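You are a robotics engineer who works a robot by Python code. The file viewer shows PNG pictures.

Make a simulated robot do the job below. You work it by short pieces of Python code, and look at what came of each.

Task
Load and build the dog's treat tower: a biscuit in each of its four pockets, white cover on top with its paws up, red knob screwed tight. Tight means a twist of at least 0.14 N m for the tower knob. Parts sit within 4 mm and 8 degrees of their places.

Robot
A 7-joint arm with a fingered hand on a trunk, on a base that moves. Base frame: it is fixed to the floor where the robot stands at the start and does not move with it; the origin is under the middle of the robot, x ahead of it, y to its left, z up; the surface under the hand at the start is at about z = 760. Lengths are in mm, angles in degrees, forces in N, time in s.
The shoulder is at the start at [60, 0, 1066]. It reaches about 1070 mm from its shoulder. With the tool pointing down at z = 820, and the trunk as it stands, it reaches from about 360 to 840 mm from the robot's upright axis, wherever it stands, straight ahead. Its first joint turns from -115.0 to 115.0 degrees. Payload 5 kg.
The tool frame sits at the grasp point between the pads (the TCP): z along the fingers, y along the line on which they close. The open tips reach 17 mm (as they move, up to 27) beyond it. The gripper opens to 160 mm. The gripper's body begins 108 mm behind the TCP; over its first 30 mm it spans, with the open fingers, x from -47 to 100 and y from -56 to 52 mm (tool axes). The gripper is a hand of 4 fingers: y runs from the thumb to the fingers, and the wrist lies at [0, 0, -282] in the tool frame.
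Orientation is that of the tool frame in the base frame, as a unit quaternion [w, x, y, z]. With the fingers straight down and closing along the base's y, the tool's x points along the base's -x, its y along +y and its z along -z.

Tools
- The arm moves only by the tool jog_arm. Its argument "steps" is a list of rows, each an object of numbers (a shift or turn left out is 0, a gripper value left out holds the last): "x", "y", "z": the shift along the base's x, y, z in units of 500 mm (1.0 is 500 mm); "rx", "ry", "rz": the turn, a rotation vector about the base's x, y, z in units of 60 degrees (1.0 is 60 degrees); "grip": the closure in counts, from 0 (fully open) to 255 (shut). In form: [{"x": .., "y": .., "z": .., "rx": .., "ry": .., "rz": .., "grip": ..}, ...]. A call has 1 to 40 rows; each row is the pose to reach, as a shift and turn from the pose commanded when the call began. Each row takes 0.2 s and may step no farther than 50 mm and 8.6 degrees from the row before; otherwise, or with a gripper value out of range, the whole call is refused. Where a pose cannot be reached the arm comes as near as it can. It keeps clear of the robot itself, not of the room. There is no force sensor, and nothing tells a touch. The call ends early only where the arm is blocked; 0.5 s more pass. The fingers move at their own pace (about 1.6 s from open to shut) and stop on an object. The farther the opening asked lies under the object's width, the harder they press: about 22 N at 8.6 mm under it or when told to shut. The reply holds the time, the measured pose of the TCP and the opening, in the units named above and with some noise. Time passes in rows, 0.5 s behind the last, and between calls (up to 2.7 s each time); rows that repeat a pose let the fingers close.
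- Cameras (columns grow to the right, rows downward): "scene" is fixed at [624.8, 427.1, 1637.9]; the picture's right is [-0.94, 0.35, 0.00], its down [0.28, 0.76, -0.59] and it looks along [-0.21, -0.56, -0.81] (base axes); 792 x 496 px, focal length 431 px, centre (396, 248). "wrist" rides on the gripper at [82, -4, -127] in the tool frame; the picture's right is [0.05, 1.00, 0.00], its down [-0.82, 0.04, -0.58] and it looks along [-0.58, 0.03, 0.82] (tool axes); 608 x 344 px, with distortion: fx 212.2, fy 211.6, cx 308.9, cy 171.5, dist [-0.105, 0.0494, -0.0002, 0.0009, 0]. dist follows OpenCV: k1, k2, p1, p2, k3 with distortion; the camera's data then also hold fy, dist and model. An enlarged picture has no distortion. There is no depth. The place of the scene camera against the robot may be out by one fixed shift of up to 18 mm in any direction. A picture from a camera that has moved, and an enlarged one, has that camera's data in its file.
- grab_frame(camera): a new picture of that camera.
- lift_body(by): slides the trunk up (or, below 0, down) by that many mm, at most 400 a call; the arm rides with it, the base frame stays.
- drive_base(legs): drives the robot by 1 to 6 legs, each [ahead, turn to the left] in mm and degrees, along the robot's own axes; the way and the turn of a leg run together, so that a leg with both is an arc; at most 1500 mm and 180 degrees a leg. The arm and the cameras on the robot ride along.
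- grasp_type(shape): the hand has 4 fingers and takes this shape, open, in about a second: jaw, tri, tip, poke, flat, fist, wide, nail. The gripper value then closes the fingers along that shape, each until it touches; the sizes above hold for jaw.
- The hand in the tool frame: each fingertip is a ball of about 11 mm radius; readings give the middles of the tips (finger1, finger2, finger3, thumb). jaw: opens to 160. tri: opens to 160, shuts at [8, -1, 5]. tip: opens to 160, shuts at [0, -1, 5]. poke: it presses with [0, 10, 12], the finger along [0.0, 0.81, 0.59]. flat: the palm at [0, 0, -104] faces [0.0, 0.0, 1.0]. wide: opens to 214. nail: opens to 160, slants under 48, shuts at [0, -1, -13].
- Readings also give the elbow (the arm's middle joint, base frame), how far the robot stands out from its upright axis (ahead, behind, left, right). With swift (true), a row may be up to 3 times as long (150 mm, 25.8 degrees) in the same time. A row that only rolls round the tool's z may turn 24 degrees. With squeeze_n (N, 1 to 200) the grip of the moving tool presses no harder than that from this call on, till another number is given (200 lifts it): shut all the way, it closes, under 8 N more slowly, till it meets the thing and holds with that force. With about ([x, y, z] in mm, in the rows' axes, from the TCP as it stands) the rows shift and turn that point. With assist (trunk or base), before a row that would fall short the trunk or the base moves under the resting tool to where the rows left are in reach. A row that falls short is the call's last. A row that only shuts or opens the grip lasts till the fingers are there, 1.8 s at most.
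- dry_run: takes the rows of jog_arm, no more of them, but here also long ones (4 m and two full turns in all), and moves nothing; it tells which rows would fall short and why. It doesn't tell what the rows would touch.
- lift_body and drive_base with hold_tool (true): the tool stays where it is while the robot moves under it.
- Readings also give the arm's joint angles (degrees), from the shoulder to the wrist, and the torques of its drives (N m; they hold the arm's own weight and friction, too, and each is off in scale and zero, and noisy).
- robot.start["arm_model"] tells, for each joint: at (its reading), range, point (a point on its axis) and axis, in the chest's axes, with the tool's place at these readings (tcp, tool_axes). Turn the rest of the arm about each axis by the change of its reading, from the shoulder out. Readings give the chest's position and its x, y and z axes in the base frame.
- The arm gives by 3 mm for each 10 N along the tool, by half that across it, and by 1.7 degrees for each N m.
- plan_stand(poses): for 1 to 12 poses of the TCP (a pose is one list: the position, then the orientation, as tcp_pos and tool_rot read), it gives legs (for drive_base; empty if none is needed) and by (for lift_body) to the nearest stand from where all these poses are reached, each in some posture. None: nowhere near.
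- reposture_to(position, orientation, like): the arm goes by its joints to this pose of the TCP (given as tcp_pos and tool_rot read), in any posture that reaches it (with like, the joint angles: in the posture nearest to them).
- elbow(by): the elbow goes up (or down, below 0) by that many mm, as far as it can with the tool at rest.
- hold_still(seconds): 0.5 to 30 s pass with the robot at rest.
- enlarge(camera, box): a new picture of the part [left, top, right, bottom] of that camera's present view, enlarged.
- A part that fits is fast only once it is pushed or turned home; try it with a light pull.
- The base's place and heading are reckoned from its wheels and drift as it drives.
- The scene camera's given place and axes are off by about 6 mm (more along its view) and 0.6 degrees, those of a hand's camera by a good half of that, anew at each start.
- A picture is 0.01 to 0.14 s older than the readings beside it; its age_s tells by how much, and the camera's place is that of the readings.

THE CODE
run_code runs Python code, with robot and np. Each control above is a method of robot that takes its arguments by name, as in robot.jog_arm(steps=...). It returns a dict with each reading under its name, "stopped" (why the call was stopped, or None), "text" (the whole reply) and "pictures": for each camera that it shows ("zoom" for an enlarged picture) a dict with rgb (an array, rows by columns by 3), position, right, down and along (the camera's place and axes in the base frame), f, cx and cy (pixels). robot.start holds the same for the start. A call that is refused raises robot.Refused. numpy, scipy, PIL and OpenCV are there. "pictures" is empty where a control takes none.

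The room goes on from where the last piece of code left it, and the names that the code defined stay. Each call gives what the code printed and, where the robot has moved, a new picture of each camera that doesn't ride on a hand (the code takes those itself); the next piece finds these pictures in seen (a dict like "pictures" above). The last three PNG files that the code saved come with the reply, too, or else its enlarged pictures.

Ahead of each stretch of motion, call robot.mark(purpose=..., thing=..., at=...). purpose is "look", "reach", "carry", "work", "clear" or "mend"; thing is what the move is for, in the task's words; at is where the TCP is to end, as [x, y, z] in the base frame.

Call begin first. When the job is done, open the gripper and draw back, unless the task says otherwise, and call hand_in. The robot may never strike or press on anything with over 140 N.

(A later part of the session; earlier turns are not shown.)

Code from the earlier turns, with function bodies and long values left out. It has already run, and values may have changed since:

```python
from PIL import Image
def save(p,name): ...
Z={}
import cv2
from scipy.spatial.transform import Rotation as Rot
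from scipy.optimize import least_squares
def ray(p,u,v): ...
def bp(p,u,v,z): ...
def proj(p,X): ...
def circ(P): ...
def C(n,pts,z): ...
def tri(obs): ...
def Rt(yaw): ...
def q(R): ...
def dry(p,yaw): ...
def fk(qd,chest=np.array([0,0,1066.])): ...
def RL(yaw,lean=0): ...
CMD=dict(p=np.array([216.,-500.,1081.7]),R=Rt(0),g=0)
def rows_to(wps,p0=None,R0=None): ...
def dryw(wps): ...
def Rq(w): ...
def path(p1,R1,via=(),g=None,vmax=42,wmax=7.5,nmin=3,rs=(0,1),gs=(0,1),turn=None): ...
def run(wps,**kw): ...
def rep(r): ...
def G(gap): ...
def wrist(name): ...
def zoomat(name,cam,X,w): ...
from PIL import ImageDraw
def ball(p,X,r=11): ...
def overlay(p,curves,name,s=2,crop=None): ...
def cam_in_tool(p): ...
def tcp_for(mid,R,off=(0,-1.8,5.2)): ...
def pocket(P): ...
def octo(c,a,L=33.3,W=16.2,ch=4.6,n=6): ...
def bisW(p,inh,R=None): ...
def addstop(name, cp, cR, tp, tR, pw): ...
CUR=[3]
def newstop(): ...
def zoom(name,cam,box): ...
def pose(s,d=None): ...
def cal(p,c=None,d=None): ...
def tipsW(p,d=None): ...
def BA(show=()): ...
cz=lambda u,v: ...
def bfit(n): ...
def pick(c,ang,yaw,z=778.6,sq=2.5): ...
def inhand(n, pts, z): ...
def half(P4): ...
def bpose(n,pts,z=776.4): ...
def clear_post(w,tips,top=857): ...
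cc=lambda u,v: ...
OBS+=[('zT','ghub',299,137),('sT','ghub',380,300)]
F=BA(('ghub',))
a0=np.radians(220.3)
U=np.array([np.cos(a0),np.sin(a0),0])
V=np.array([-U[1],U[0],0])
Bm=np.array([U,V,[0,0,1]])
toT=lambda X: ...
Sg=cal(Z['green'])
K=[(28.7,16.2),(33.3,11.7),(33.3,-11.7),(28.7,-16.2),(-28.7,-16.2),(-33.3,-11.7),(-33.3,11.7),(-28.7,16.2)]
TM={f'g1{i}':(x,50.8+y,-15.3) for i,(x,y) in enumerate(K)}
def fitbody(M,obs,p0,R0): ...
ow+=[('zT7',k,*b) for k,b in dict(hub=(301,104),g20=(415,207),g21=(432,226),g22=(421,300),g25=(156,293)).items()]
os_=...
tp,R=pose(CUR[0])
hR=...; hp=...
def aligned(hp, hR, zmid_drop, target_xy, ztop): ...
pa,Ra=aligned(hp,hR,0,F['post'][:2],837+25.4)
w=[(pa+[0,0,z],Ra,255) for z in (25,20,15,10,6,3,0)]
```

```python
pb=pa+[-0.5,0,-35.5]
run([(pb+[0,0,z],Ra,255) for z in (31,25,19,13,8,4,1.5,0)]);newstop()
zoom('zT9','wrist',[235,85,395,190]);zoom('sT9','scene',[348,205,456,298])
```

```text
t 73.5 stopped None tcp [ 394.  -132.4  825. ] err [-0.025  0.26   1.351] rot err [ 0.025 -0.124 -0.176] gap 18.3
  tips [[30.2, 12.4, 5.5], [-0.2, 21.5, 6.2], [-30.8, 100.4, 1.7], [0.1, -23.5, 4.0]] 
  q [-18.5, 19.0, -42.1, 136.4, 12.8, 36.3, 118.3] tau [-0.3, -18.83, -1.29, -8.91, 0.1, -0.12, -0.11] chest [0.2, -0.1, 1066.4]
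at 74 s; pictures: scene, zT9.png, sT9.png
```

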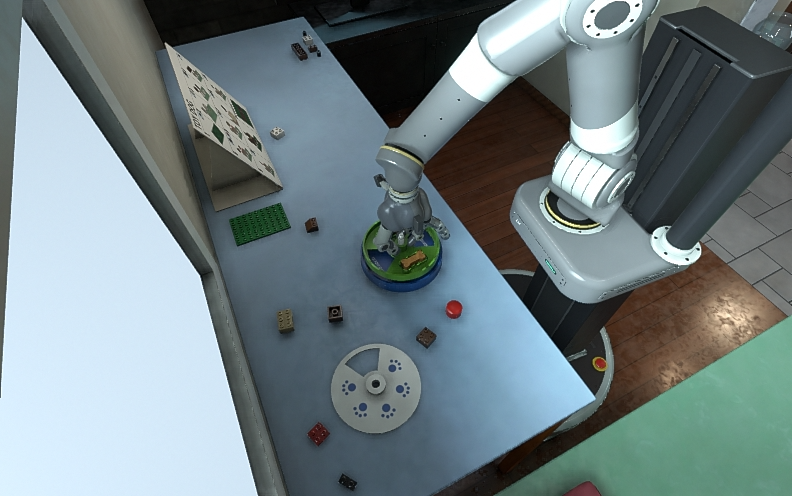

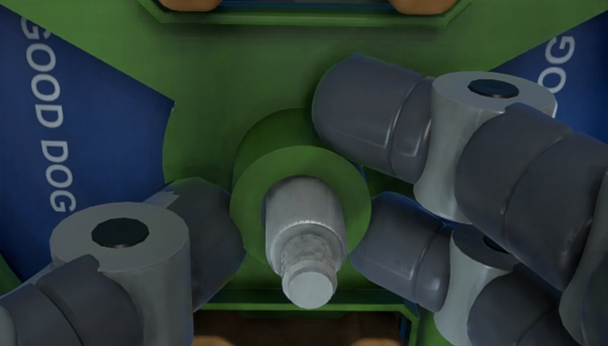

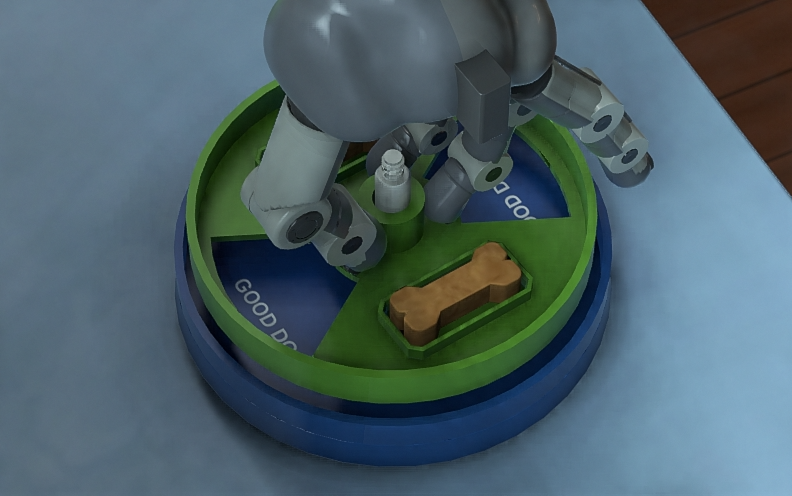

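```python
robot.mark(purpose='clear',thing='green tray',at=[float(v) for v in pb+[0,0,70]])
run([(pb,Ra,G(54))])
zoom('zT10','wrist',[235,85,395,190]);zoom('sT10','scene',[368,226,438,270])
RV=RL(184.8,0)
pV=np.r_[F['chub'][:2],782.0]-RV.apply([9.3,-0.5,0])
w=path(pV+[0,0,40],RV,via=[pb+[0,0,95],pb+[40,70,95],pV+[-20,-35,105]],rs=(0.17,0.95),wmax=8.3)
print(len(w),dryw(w+[(pV,RV)]));print(np.array([a for a,_,_ in w]).round())
```

```text
t 75.0 stopped None tcp [ 394.7 -134.2  824.6] err [ 0.675 -1.54   0.951] rot err [-0.064 -0.051 -0.176] gap 53.8
  tips [[30.1, 36.4, 6.2], [-0.4, 36.8, 6.9], [-29.4, 124.6, -14.2], [-0.7, -38.7, 3.7]] 
  q [-18.3, 19.2, -42.0, 136.4, 13.0, 36.2, 118.1] tau [-0.2, -20.25, -1.75, -9.05, -0.12, 0.02, 0.04] chest [0.5, -0.1, 1066.3]
19 every row is in reach
fingertips at the last pose, as now bent (base frame): [[586.0, 104.0, 776.0], [556.0, 102.0, 776.0], [533.0, 11.0, 797.0], [549.0, 177.0, 778.0]]
[[ 394. -133.  826.]
 [ 394. -133.  835.]
 [ 394. -132.  848.]
 [ 395. -130.  867.]
 [ 398. -125.  891.]
 [ 407. -110.  915.]
 [ 422.  -84.  918.]
 [ 438.  -57.  915.]
 [ 453.  -30.  912.]
 [ 469.   -3.  907.]
 [ 485.   23.  902.]
 [ 500.   49.  895.]
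 [ 515.   75.  885.]
 [ 528.   97.  870.]
 [ 538.  114.  856.]
 [ 545.  126.  842.]
 [ 549.  133.  831.]
 [ 552.  137.  824.]
 [ 552.  139.  822.]]
at 75 s; pictures: scene, zT10.png, sT10.png
```

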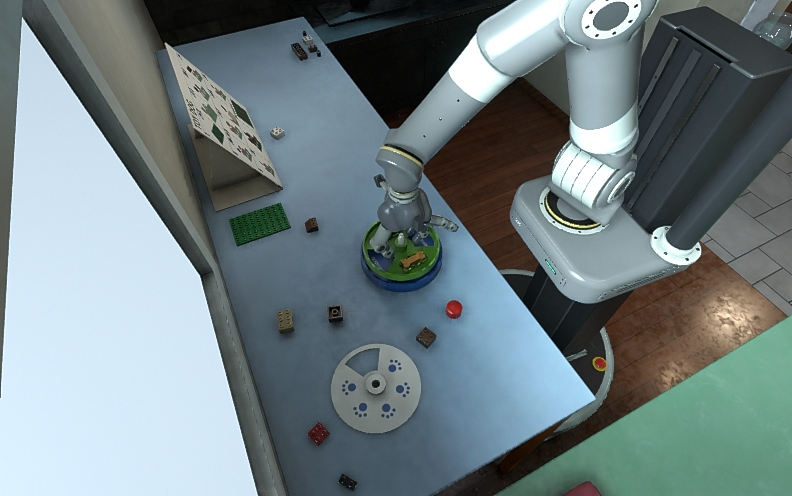

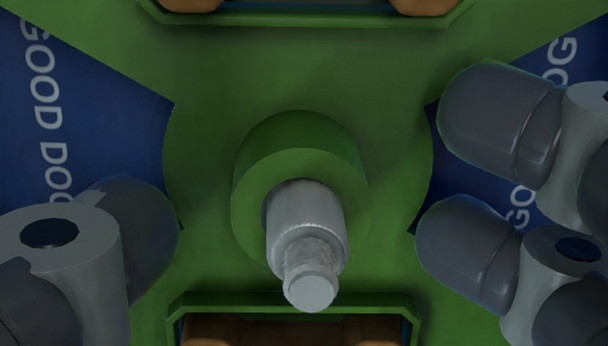

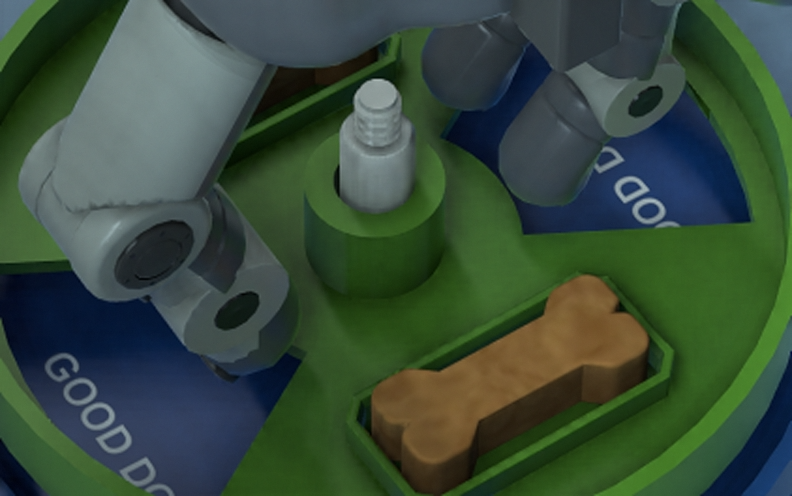

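```python
robot.mark(purpose='reach',thing='white cover',at=[float(v) for v in pV])
run(w);newstop()
zoom('zV','wrist',[245,70,385,170]);zoomat('sV','scene',(561,140,790),110);wrist('wV');Z['wV'].update(cam='wrist',stop=CUR[0])
```

```text
t 79.2 stopped None tcp [552.7 139.6 821.3] err [ 0.42  0.97 -0.7 ] rot err [ 0.224  0.124 -0.214] gap 54.1
  tips [[30.1, 36.4, 6.2], [-0.4, 36.8, 6.9], [-29.4, 124.6, -14.2], [-0.7, -38.7, 3.7]] 
  q [-31.2, 31.8, -19.0, 109.8, 3.1, 47.7, 75.9] tau [0.14, -35.33, -1.93, -11.11, 0.05, -0.09, 0.0] chest [0.6, 0.1, 1066.3]
at 79 s; pictures: scene, zV.png, sV.png, wV.png
```

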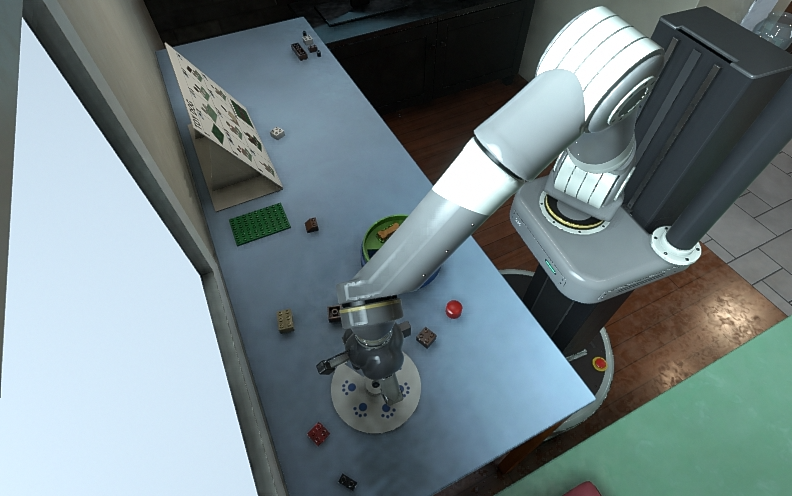

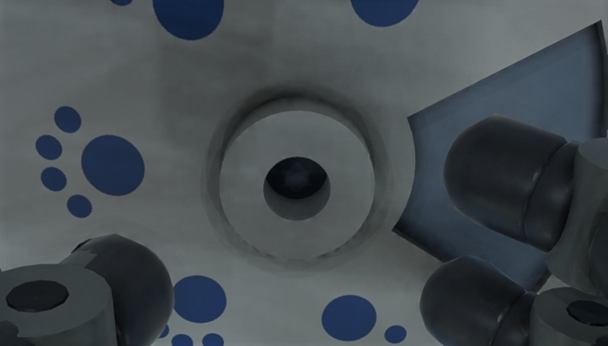

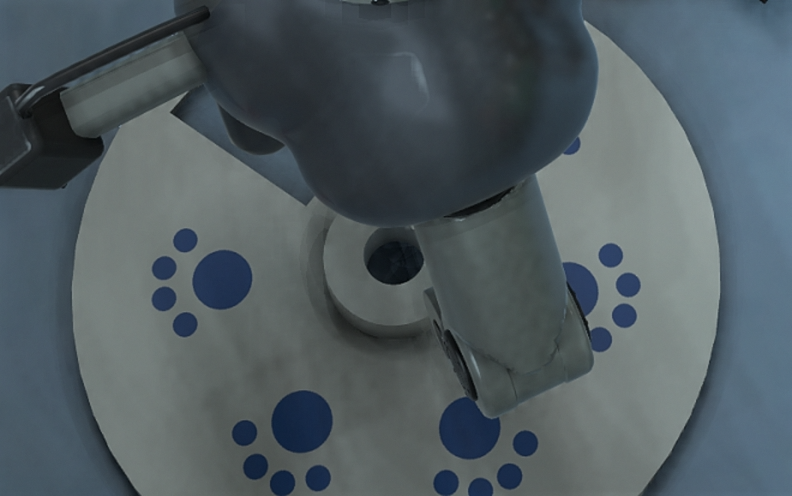

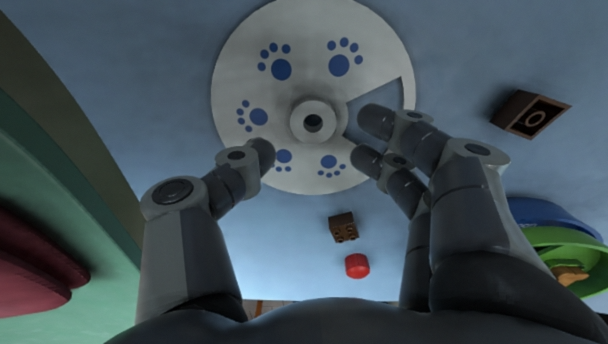

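```python
OBS+=[('zV','chub',297,188),('zV','cw1',408,118),('zV','cw2',392,231),('zV','cw3',601,19),('zV','cp1',349,317.5),('zV','cp2',199,298.5),('cover','cp2',502,255),('zV','cp3',113,165),('cover','cp3',437,344)]
F=BA(('c',));off=pose(CUR[0])[0]-CMD['p'];print(off)
zpl=np.mean([F[k][2] for k in ('cw1','cw2','cw3','cp1','cp2','cp3')]);print(zpl)
pV=np.r_[F['chub'][:2],zpl+15.0]-RV.apply([9.3,-0.5,0])-np.r_[off[:2],0.5*off[2]];print(pV)
```

```text
{'wrist': array([-2.759,  2.754,  0.113,  0.045, -0.293,  0.322]), 'scene': array([ 6.48 ,  7.864, -6.175,  0.417, -0.192,  0.762])} cost 27.3094878844141 166
chub [561.614 139.744 778.129]
cp1 [517.669 117.385 766.886]
cp2 [518.638 163.428 766.892]
cp3 [557.542 188.608 767.378]
cw1 [579.73  113.303 766.608]
cw2 [547.855 110.588 766.648]
cw3 [608.215  72.624 766.368]
cw4 [526.786  65.633 766.53 ]
  stop d [-0.116  0.044  0.104 -0.002  0.002 -0.007]
[ 0.331  0.14  -0.276]
766.7966315934846
[552.058 138.327 781.935]
at 79 s; pictures: none, as the robot has not moved
```

```python
w=path(pV,RV,vmax=13)
run(w+[(pV,RV,CMD['g']),(pV,RV,255),(pV,RV,255),(pV,RV,255),(pV,RV,255)],squeeze_n=6);newstop()
zoom('zV2','wrist',[235,85,395,190]);zoom('zV2w','wrist',[160,0,480,230]);zoomat('sV2','scene',(561,140,775),130)
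```

```text
t 81.7 stopped None tcp [553.7 139.3 782.8] err [1.642 0.973 0.865] rot err [ 0.458  0.019 -0.329] gap 36.3
  tips [[30.5, 26.3, 5.8], [0.4, 32.5, 6.5], [-29.4, 124.6, -14.2], [0.1, -30.1, 4.1]] 
  q [-29.7, 35.9, -17.3, 110.0, 6.7, 42.4, 75.7] tau [-0.4, -32.32, -1.84, -9.68, -0.1, -0.14, 0.01] chest [0.3, -0.1, 1066.3]
at 82 s; pictures: scene, zV2.png, zV2w.png, sV2.png
```

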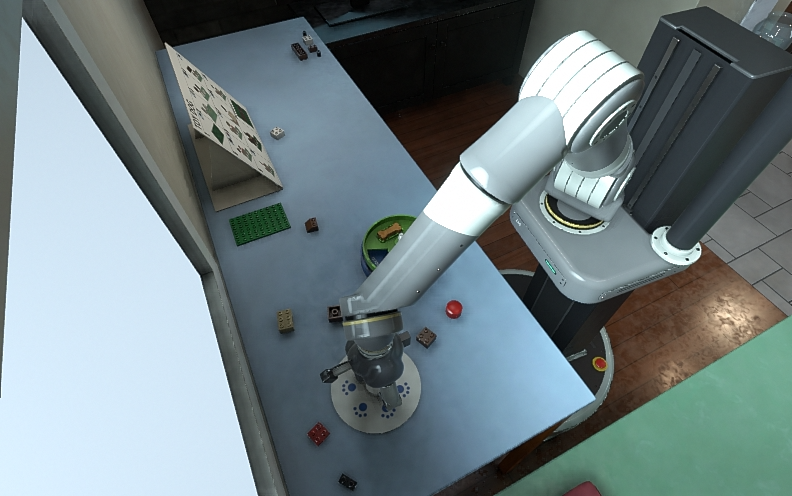

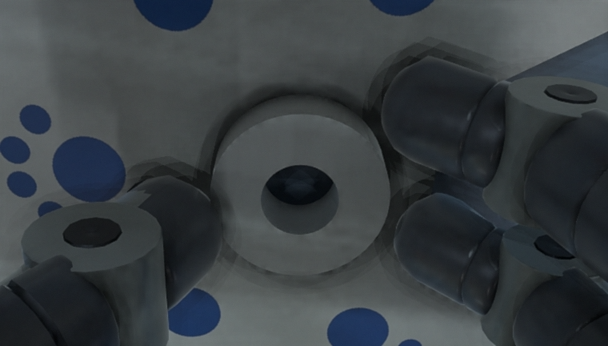

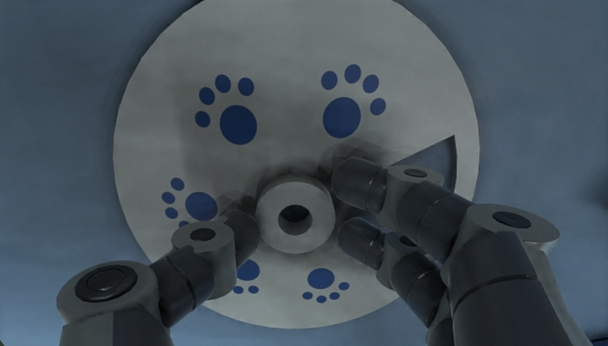

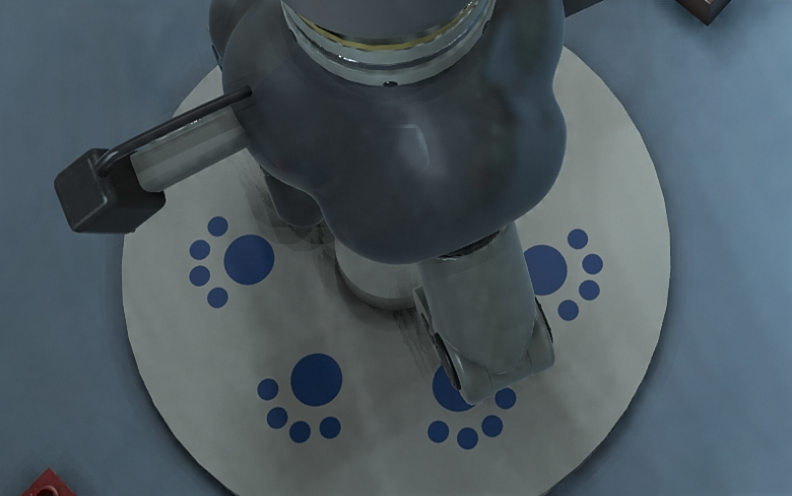

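```python
pV2=pV+[0,0,1.5]
run([(pV2,RV,255)]*5);newstop()
zoom('zV3','wrist',[235,85,395,190])
```

```text
t 83.2 stopped None tcp [553.3 138.1 783. ] err [ 1.242 -0.227 -0.435] rot err [ 0.224  0.124 -0.329] gap 31.4
  tips [[29.9, 17.5, 6.3], [0.2, 29.9, 5.8], [-29.0, 114.6, -6.5], [0.0, -29.3, 4.0]] 
  q [-29.9, 35.9, -17.5, 110.0, 6.5, 42.7, 75.8] tau [-0.1, -35.29, -2.22, -11.28, -0.08, 0.03, -0.05] chest [0.5, -0.0, 1066.3]
at 83 s; pictures: scene, zV3.png
```

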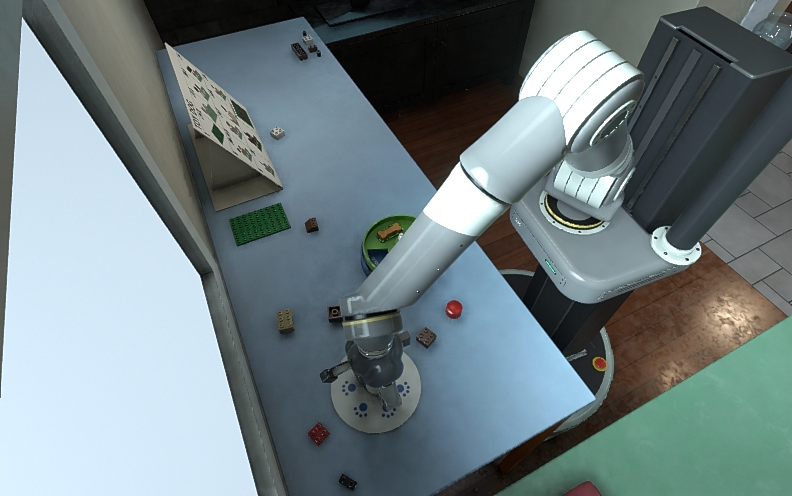

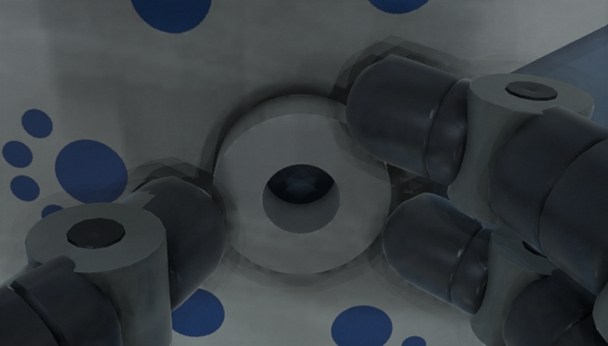

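```python
robot.mark(purpose='carry',thing='white cover',at=[394,-133,848])
run([(pV2+[0,0,z],RV,255) for z in (0.5,2,4.5,8,12)]);newstop()
zoom('zV4','wrist',[235,85,395,190]);zoom('zV4w','wrist',[160,0,480,230]);zoomat('sV4','scene',(561,140,785),130)
```

```text
t 84.7 stopped None tcp [552.3 138.5 795. ] err [ 0.242  0.173 -0.435] rot err [ 0.229  0.01  -0.214] gap 17.3
  tips [[30.2, 11.8, 5.6], [-0.2, 24.1, 6.7], [-30.2, 124.2, -14.5], [-0.1, -21.7, 3.6]] 
  q [-30.4, 34.5, -18.0, 110.1, 5.5, 44.2, 75.9] tau [-0.86, -34.67, -1.56, -10.86, -0.09, 0.07, -0.01] chest [0.4, -0.0, 1066.3]
at 85 s; pictures: scene, zV4.png, zV4w.png, sV4.png
```

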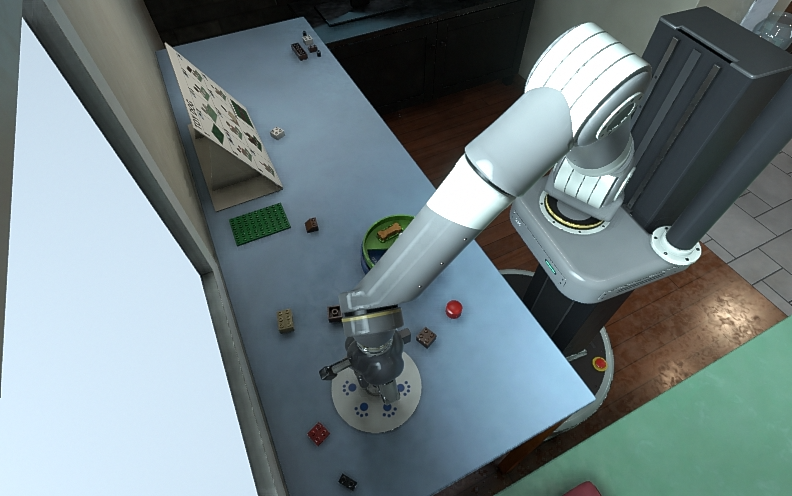

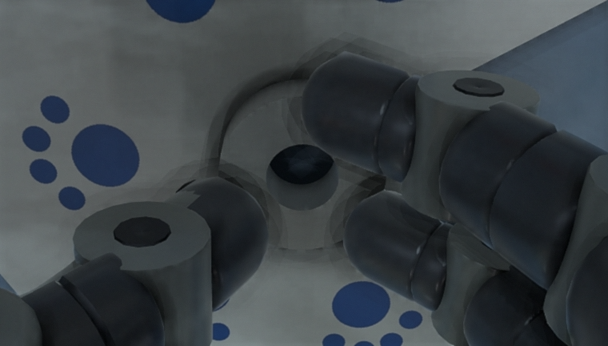

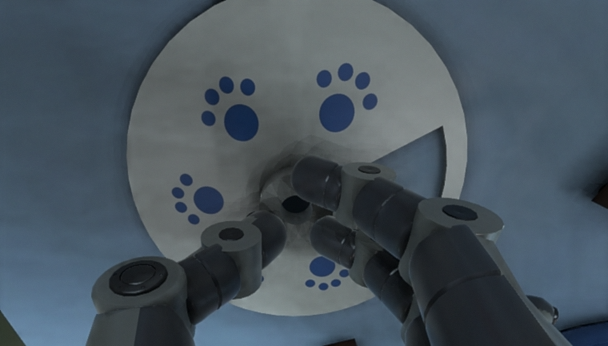

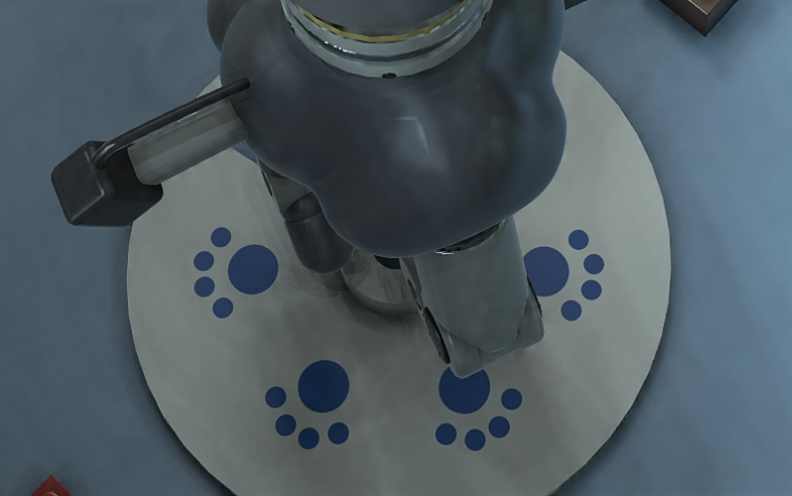

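```python
def gridov(n,crop,name,x0=0,s=4,ys=range(-70,71,5),zs=range(-10,21,5)):
    p=cal(Z[n]);tp,R=pose(p['stop'])
    im=Image.fromarray(np.asarray(p['rgb']).astype('uint8')).crop(crop);im=Image.fromarray((255*(np.asarray(im)/255.)**0.7).astype('uint8')).resize((im.width*s,im.height*s),Image.BICUBIC);d=ImageDraw.Draw(im)
    for y in ys:
        for z in zs:
            u,v=(proj(p,tp+R.apply([x0,y,z]))[0]-crop[:2])*s;d.ellipse([u-2,v-2,u+2,v+2],fill=(255,0,0) if z==15 else (255,255,0))
    for X in tipsW(p):
        for u,v in (ball(p,X)-crop[:2])*s: d.ellipse([u-1,v-1,u+1,v+1],fill=(0,255,255))
    im.save(name);print(p['tips'])
gridov('sP2h',(100,150,330,360),'o.png');gridov('sP2h',(440,0,690,190),'o2.png');gridov('sA',(0,60,680,300),'o3.png',s=2)
```

```text
[[ 30.2 113.5  -5.7]
 [  0.   38.    6.5]
 [-29.9 113.4  -6.7]
 [  0.  -40.1   3.7]]
[[ 30.2 113.5  -5.7]
 [  0.   38.    6.5]
 [-29.9 113.4  -6.7]
 [  0.  -40.1   3.7]]
[[ 29.9 121.6 -12.3]
 [  0.2  48.7   6.4]
 [-29.9 124.9 -14.7]
 [  0.4 -50.    4.1]]
at 85 s; pictures: o.png, o2.png, o3.png
```

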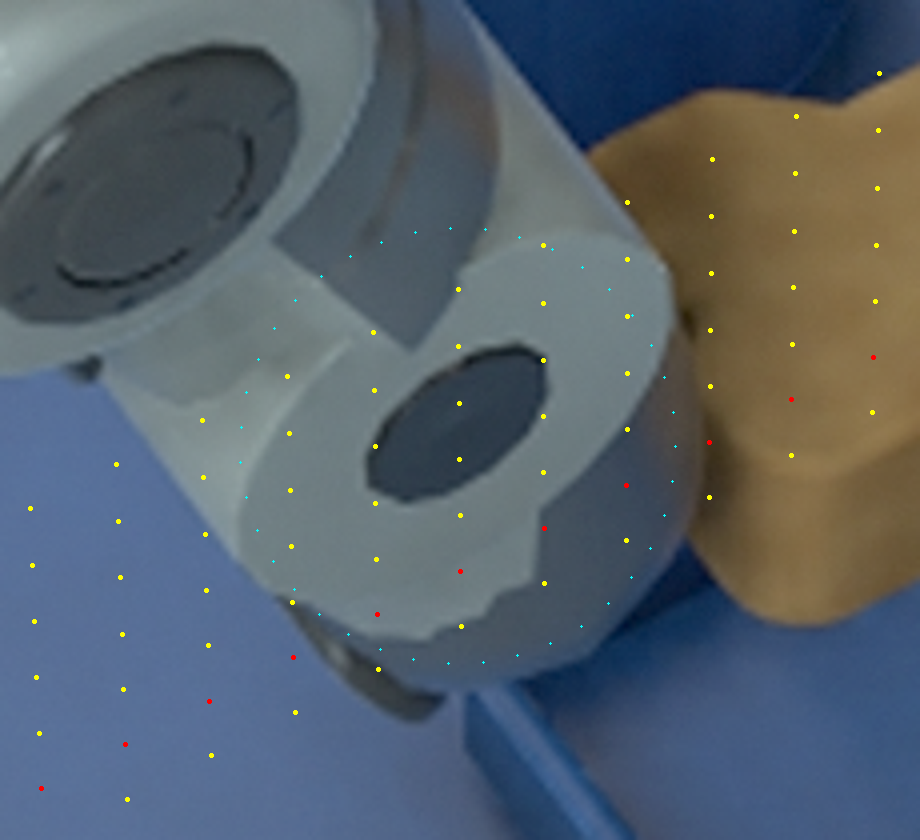

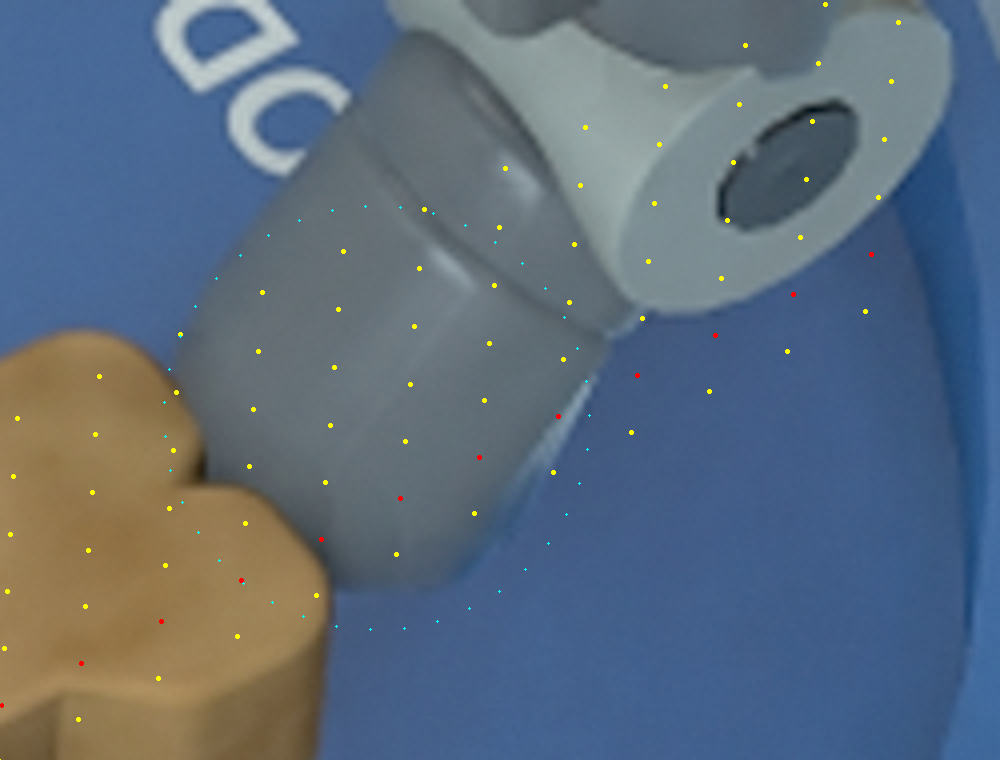

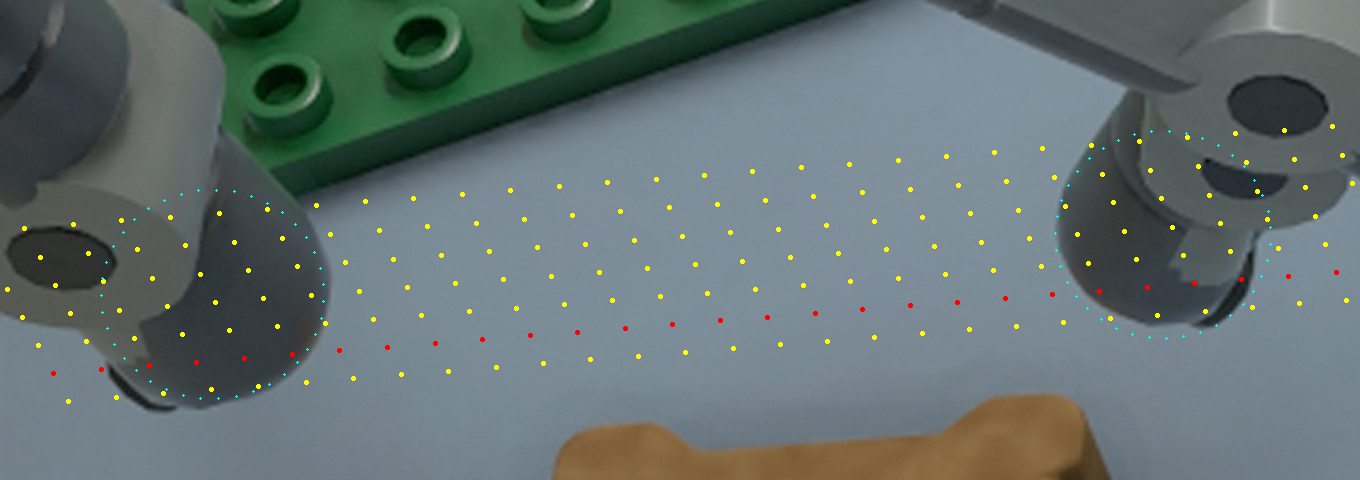

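```python
Sc=cal(Z['cover']);CM={k:np.r_[F[k][:2],zpl]-F['chub'] for k in ('cp1','cp2','cp3','cw1','cw2','cw3','cw4')}
CM['cp4']=bp(Sc,327,340,zpl)-F['chub'];CM['cp5']=bp(Sc,275,247,zpl)-F['chub'];CM['hub']=np.zeros(3)
for k in CM: print(k,CM[k],np.hypot(*CM[k][:2]),np.degrees(np.arctan2(CM[k][1],CM[k][0])))
ob=[('zV4w','cp4',241,122),('zV4w','cp5',337,112),('zV4w','cp3',209,200),('zV4w','cp1',323,266),('zV4w','cw3',443,126),('zV4','hub',302,177),('zV4','cp3',105.5,155),('zV4','cp1',361,304),
('sV4','cp5',253,269),('sV4','cp4',324,386),('sV4','cp3',464,389),('sV4','cp2',545,271)]
cp,cR=fitbody(CM,ob,F['chub'],Rot.identity());print(cp,cR.as_rotvec(degrees=True))
wdir=274.8+cR.as_rotvec(degrees=True)[2]
RV=RL(wdir-180+15,0);print(wdir-165)
pV=np.r_[cp[:2],783.6]-RV.apply([9.3,-0.3,0])
w=path(pV+[0,0,18],RV,via=[CMD['p']+[0,0,10]],g=G(50),rs=(0.05,1),gs=(0,0.3),wmax=8.4)
print(len(w),dryw(w+[(pV,RV)]))
```

```text
cp1 [-43.945 -22.359 -11.332] 49.30603763759123 -153.03341654136432
cp2 [-42.977  23.685 -11.332] 49.070869684048915 151.14064341688942
cp3 [ -4.073  48.864 -11.332] 49.03326502598843 94.76458425583235
cw1 [ 18.116 -26.441 -11.332] 32.05125605376725 -55.58295839229875
cw2 [-13.759 -29.156 -11.332] 32.2395699058309 -115.26293288524212
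cw3 [ 46.601 -67.119 -11.332] 81.71090591314925 -55.22778585801741
cw4 [-34.829 -74.111 -11.332] 81.88731471996273 -115.17133942721209
cp4 [ 38.354  30.537 -11.332] 49.02577094173999 38.52658871602059
cp5 [ 47.005 -14.812 -11.332] 49.283511568545606 -17.49012020719711
hub [0. 0. 0.] 0.0 0.0
rms 0.2159037965661618 max 0.42585474402453255 ('sV4', 'cp2', 545, 271)
[560.413 139.042 777.811] [-0.522 -0.185  1.896]
111.69615332700204
14 every row is in reach
fingertips at the last pose, as now bent (base frame): [[562.0, 117.0, 777.0], [540.0, 141.0, 777.0], [430.0, 129.0, 799.0], [572.0, 153.0, 780.0]]
at 85 s; pictures: scene
```

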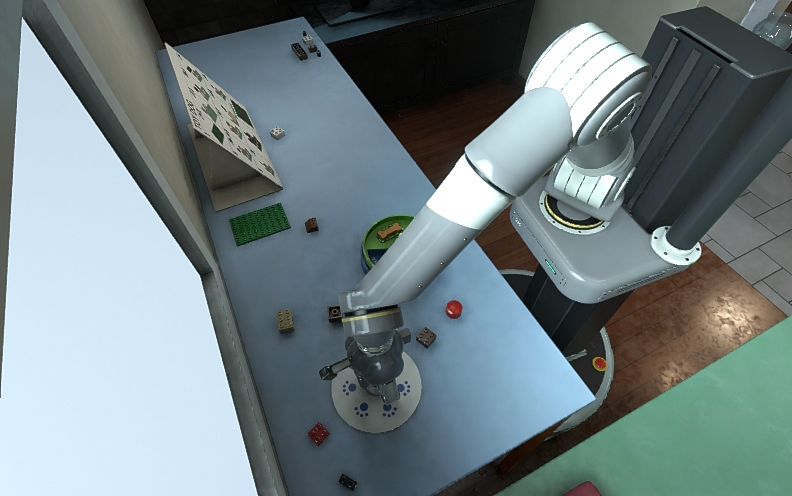

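```python
robot.mark(purpose='mend',thing='white cover',at=[float(v) for v in pV])
w=[(a,b,G(50)) for a,b,_ in w]
w+=[(pV+[0,0,z],RV,G(50)) for z in (13,7,2.5,0)]
run(w);newstop()
zoom('zV5','wrist',[235,85,395,190]);zoomat('sV5','scene',(561,140,775),70)
```

```text
t 89.9 stopped None tcp [557.2 147.1 784.2] err [ 0.503 -0.472  0.6  ] rot err [ 0.095 -0.064 -0.093] gap 48.7
  tips [[30.3, 35.8, 6.8], [0.1, 35.9, 7.2], [-29.5, 124.9, -15.1], [-0.6, -37.8, 3.6]] 
  q [-45.5, 41.0, -36.2, 108.9, 22.9, 48.5, 134.1] tau [-0.52, -34.85, -4.91, -10.23, 0.02, -0.09, -0.05] chest [0.4, -0.0, 1066.3]
at 90 s; pictures: scene, zV5.png, sV5.png
```

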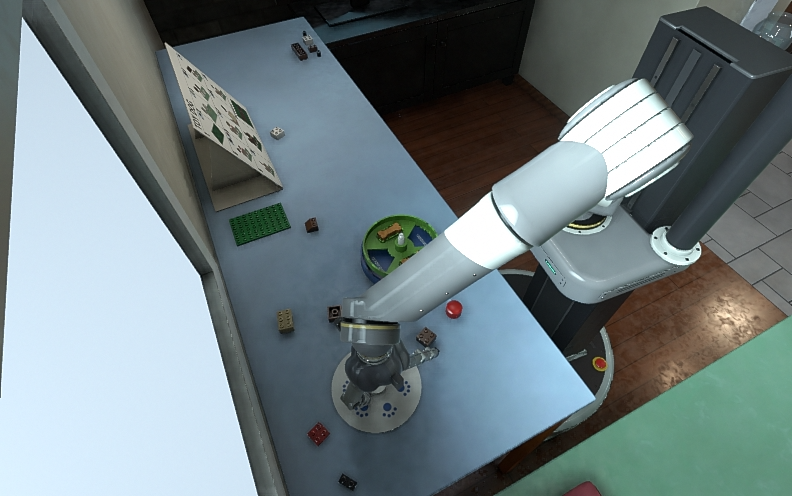

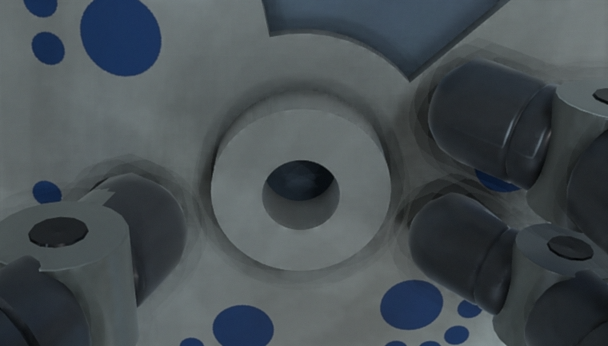

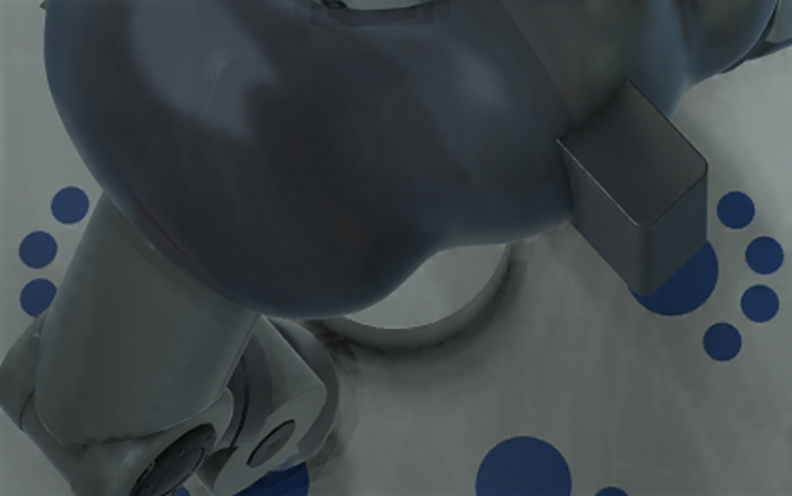

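```python
def intool(ob,p0,R0):
    a,b=fitbody(CM,ob,p0,R0);tp,R=pose(Z[ob[0][0]]['stop']);return R.inv().apply(a-tp),(R.inv()*b).apply([0,0,1])
print('V2',intool([('zV2w','cp4',238.5,124.5),('zV2w','cp5',342,117),('zV2w','cp3',201,206),('zV2w','cp1',320.5,279),('zV2w','cw3',455,134),('zV2','hub',300,200),('zV2','cp3',89,169),('zV2','cp1',358,330)],cp,cR))
print('V3',intool([('zV3','hub',301,198.5),('zV3','cp3',91,172),('zV3','cp1',362,328),('zV3','cp2',196,312)],cp,cR))
print('V5',intool([('zV5','hub',301,195),('zV5','cp5',120.5,33),('zV5','cp3',243,327),('zV5','cp2',411.5,305),('zV5','cw1',270,36),('zV5','cw2',409,81)],cp,cR))
```

```text
rms 0.17687132665917946 max 0.4353016794896662 ('zV2w', 'cp1', 320.5, 279)
V2 (array([ 8.901, -0.241,  4.581]), array([ 0.001, -0.005, -1.   ]))
rms 0.13788148159418911 max 0.30384544097857324 ('zV3', 'cp2', 196, 312)
V3 (array([8.714, 0.174, 5.653]), array([-0.001, -0.001, -1.   ]))
rms 0.16540162014477638 max 0.2987011421678909 ('zV5', 'hub', 301, 195)
V5 (array([ 9.356, -0.137,  6.188]), array([ 0.006, -0.01 , -1.   ]))
at 90 s; pictures: none, as the robot has not moved
```

```python
w=[(pV+[0,0,-0.3],RV,255)]*6+[(pV+[0,0,-1.0],RV,255)]+[(pV+[0,0,-1.7],RV,255)]*8
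run(w,squeeze_n=6.5);newstop()
zoom('zV6','wrist',[235,85,395,190])
```

```text
t 93.6 stopped None tcp [557.3 147.3 783.7] err [ 0.603 -0.272  1.8  ] rot err [ 0.095 -0.064 -0.093] gap 28.4
  tips [[30.0, 20.1, 5.0], [-0.1, 27.2, 5.5], [-30.2, 95.1, 3.3], [0.0, -28.0, 4.4]] 
  q [-45.5, 41.1, -36.2, 108.9, 23.0, 48.4, 134.1] tau [-0.21, -32.87, -3.97, -9.2, -0.01, -0.01, -0.02] chest [0.3, -0.0, 1066.3]
at 94 s; pictures: scene, zV6.png
```

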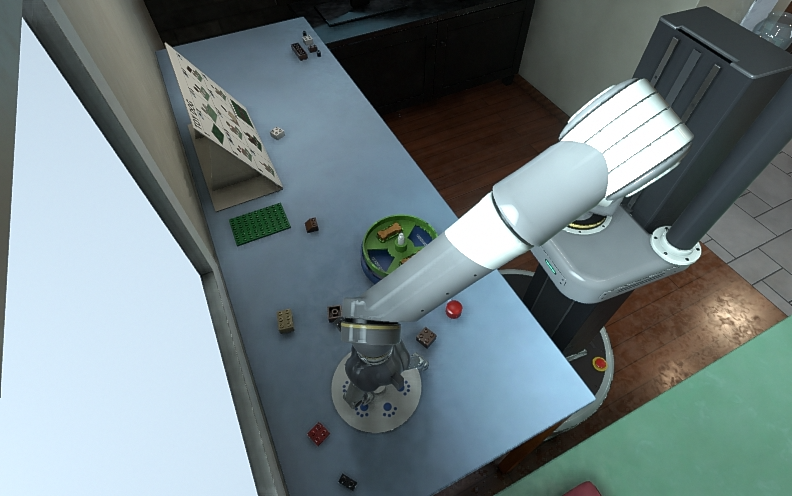

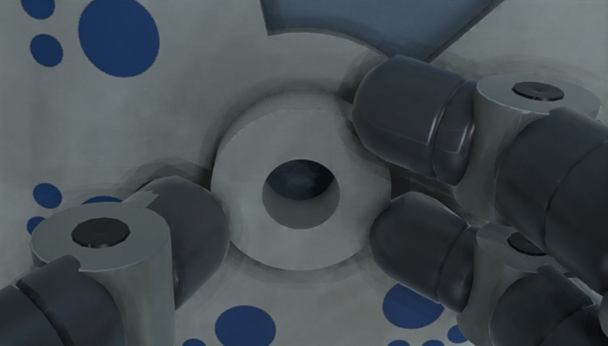

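```python
def blob(n,u,v,r=60):
    im=np.asarray(Z[n]['rgb']).astype(float);m=((im[...,2]-im[...,0])>0.35*im[...,2]+4).astype('uint8')
    k,lab,st,ce=cv2.connectedComponentsWithStats(m);i=lab[int(v),int(u)]
    return (ce[i]+0.5,st[i,4]) if i else None
for n,pts in dict(zV5=[(120,33),(243,327),(411,305),(48,48)],zV6=[(119,35),(245,327),(413,305),(46,50)]).items(): print(n,[blob(n,*q_) for q_ in pts])
print('V6',intool([('zV6','hub',301,194),('zV6','cp5',119,35),('zV6','cp3',245.5,327),('zV6','cw1',268,36)],cp,cR))
```

```text
zV5 [(array([120.981,  36.33 ]), np.int32(5005)), (array([243.074, 327.2  ]), np.int32(2033)), (array([411.724, 305.002]), np.int32(2384)), (array([48.184, 48.346]), np.int32(814))]
zV6 [(array([118.982,  37.051]), np.int32(5052)), (array([245.29 , 327.446]), np.int32(2020)), (array([409.977, 308.561]), np.int32(1787)), (array([46.574, 50.346]), np.int32(819))]
rms 0.07543339846948696 max 0.1581842104371449 ('zV6', 'cw1', 268, 36)
V6 (array([9.523, 0.103, 6.116]), array([-0.003,  0.002, -1.   ]))
at 94 s; pictures: none, as the robot has not moved
```

```python
run([(pV+[0,0,z],RV,255) for z in (-3,-4.2,-4.7)]);newstop()
zoom('zV7','wrist',[235,85,395,190])
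def coverpose(n):
    b={k:blob(n,*q_) for k,q_ in dict(cp3=(245,327),toe=(46,50)).items()};print(b)
coverpose('zV7')
```

```text
t 94.3 stopped None tcp [556.8 148.4 782.5] err [0.103 0.828 3.6  ] rot err [ 0.125 -0.224 -0.093] gap 29.0
  tips [[30.0, 20.1, 5.0], [-0.1, 27.2, 5.5], [-30.2, 95.1, 3.3], [0.0, -28.0, 4.4]] 
  q [-45.4, 41.2, -36.1, 108.8, 23.1, 48.3, 134.1] tau [-0.17, -28.54, -3.25, -7.47, -0.09, -0.19, 0.02] chest [-0.2, -0.1, 1066.4]
{'cp3': (array([246.365, 328.179]), np.int32(1974)), 'toe': (array([47.515, 51.123]), np.int32(817))}
at 94 s; pictures: scene, zV7.png
```

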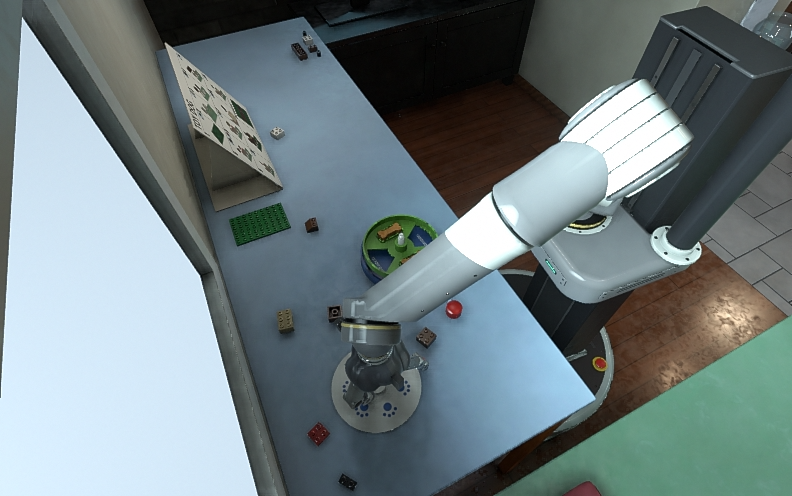

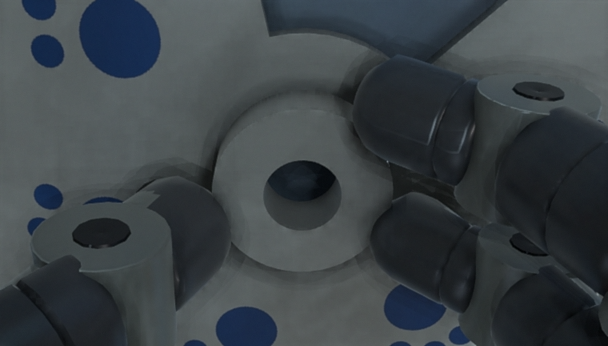

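```python
robot.mark(purpose='carry',thing='white cover',at=[388,-146,848])
run([(pV+[0,0,z],RV,255) for z in (-2.5,-0.5,1,3,6,9,12)]);newstop()
zoom('zV8','wrist',[235,85,395,190]);zoom('zV8w','wrist',[160,0,480,230]);zoomat('sV8','scene',(561,140,785),130);coverpose('zV8')
```

```text
t 96.2 stopped None tcp [557.9 147.4 795.6] err [ 1.203 -0.172  0.   ] rot err [ 0.095 -0.064 -0.093] gap 27.5
  tips [[29.2, 20.0, 6.1], [-0.4, 26.7, 7.0], [-30.3, 97.0, 3.6], [0.0, -28.0, 4.4]] 
  q [-46.1, 39.9, -37.1, 108.9, 21.6, 49.8, 134.3] tau [-0.08, -35.33, -4.62, -11.24, -0.03, 0.05, -0.09] chest [0.5, -0.0, 1066.3]
{'cp3': (array([246.436, 320.903]), np.int32(2094)), 'toe': (array([44.239, 50.027]), np.int32(801))}
at 96 s; pictures: scene, zV8.png, zV8w.png, sV8.png
```

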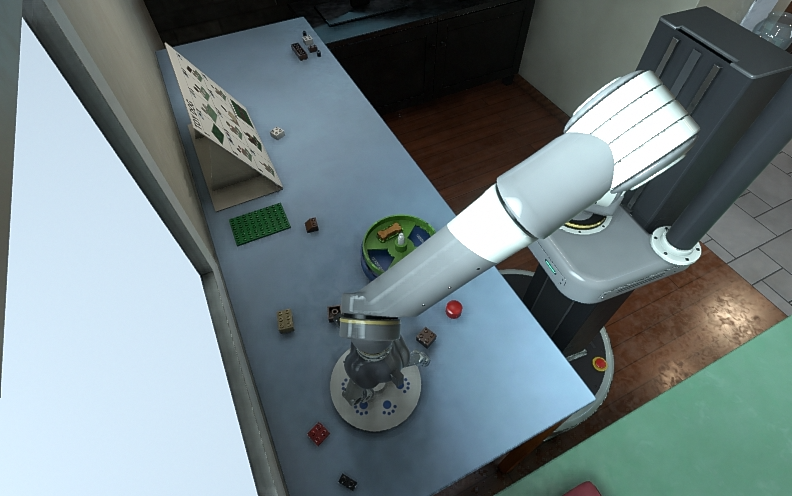

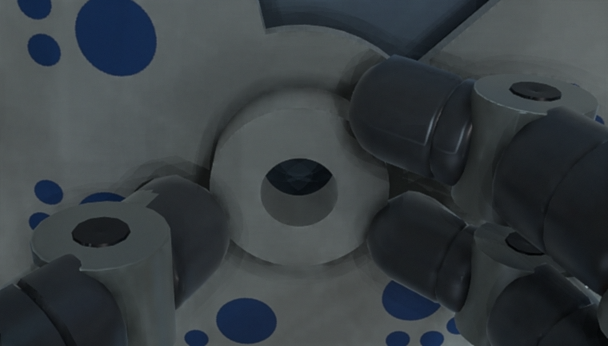

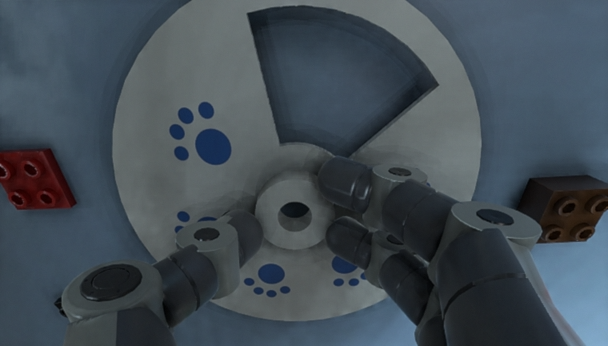

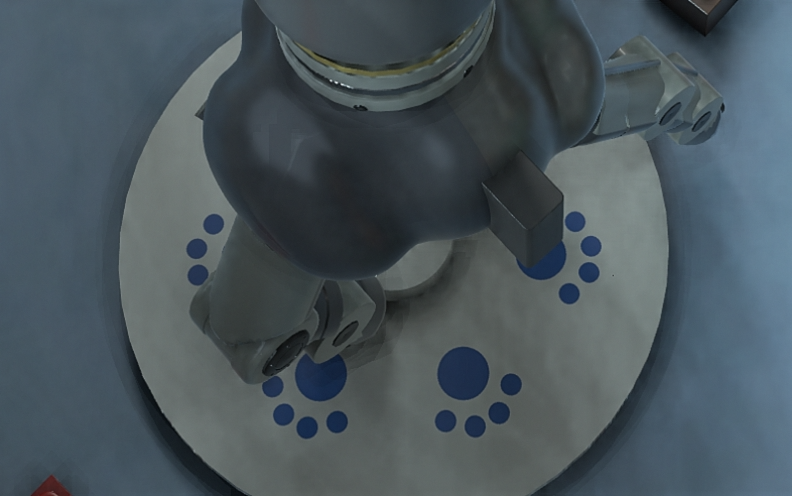

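```python
ob=[('zV8','hub',299.5,192),('zV8','cp3',246.4,320.9),('zV8','cw1',264,27),('zV8w','cp5',213,147),('zV8w','cw3',248,13),('zV8w','cw4',438,85),('zV8w','cw1',280,143),('zV8w','cp3',271,273.5),('zV8w','hub',295.5,216.5)]
print(intool(ob,cp+[0,0,11],cR))
ob+=[('sV8','cp3',463,373),('sV8','cp4',321,375)]
print(intool(ob,cp+[0,0,11],cR))
```

```text
rms 0.39439140174119924 max 1.013979964772514 ('zV8', 'cw1', 264, 27)
(array([ 9.863, -0.057,  6.648]), array([-0.034,  0.014, -0.999]))
rms 0.3973741602448312 max 0.9831746800480428 ('zV8', 'cw1', 264, 27)
(array([ 9.943, -0.017,  6.536]), array([-0.032,  0.007, -0.999]))
at 96 s; pictures: none, as the robot has not moved
```

```python
inV=np.array([9.9,0,6.6])
RP=RL(191.3+15,0)
hov=np.r_[F['post'][:2],857+7+15.5]-RP.apply(inV)
p0=CMD['p']
w=path(hov,RP,via=[p0+[0,0,50],p0+[-10,-20,112],hov+[50,85,22],hov+[0,0,22]],vmax=26,wmax=7,rs=(0.12,0.92))
print(len(w),dryw(w+[(hov-[0,0,40],RP)]));print(np.array([np.r_[a+b.apply(inV)-[0,0,15.5],np.linalg.norm((a+b.apply(inV)-F['post'])[:2])] for a,b,_ in w]).round())
```

```text
25 every row is in reach
fingertips at the last pose, as now bent (base frame): [[423.0, -151.0, 840.0], [399.0, -170.0, 839.0], [404.0, -247.0, 843.0], [375.0, -122.0, 842.0]]
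[[ 560.  138.  775.  325.]
 [ 560.  138.  780.  325.]
 [ 560.  138.  788.  325.]
 [ 560.  138.  800.  324.]
 [ 559.  136.  814.  323.]
 [ 558.  134.  832.  320.]
 [ 557.  130.  853.  316.]
 [ 550.  116.  870.  301.]
 [ 540.   97.  878.  279.]
 [ 529.   77.  883.  256.]
 [ 517.   57.  885.  233.]
 [ 505.   36.  886.  209.]
 [ 494.   16.  886.  186.]
 [ 482.   -4.  886.  163.]
 [ 470.  -24.  886.  139.]
 [ 457.  -44.  886.  116.]
 [ 445.  -64.  886.   92.]
 [ 433.  -84.  886.   69.]
 [ 422. -101.  886.   48.]
 [ 412. -116.  885.   31.]
 [ 405. -128.  882.   16.]
 [ 400. -137.  877.    6.]
 [ 397. -141.  870.    1.]
 [ 396. -142.  866.    0.]
 [ 396. -142.  864.    0.]]
at 96 s; pictures: scene
```

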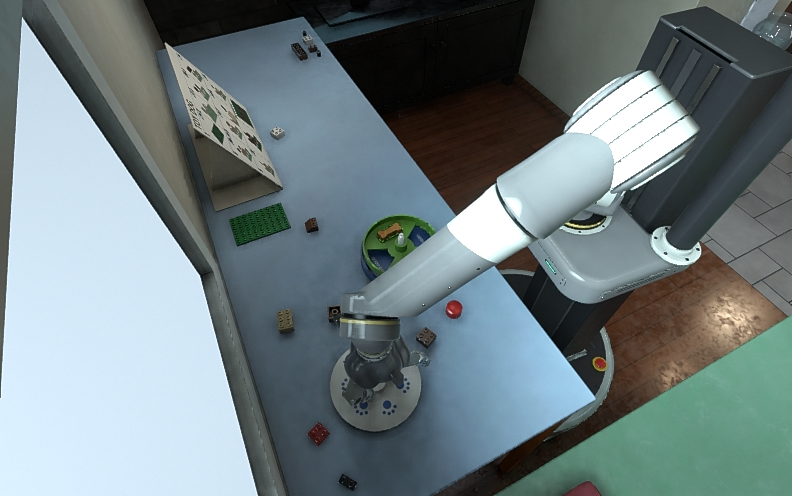

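```python
p=zoom('sPost3','scene',[378,229,426,260]);print(bp(cal(p),385,86,856.8))
save(p,'sPost3.png')
print(bp(cal(Z['sT10']),377,94,856.8),F['post'])
```

```text
[ 396.44  -142.383  856.8  ]
[ 396.398 -142.483  856.8  ] [ 396.386 -142.321  856.737]
at 96 s; pictures: sPost3.png
```

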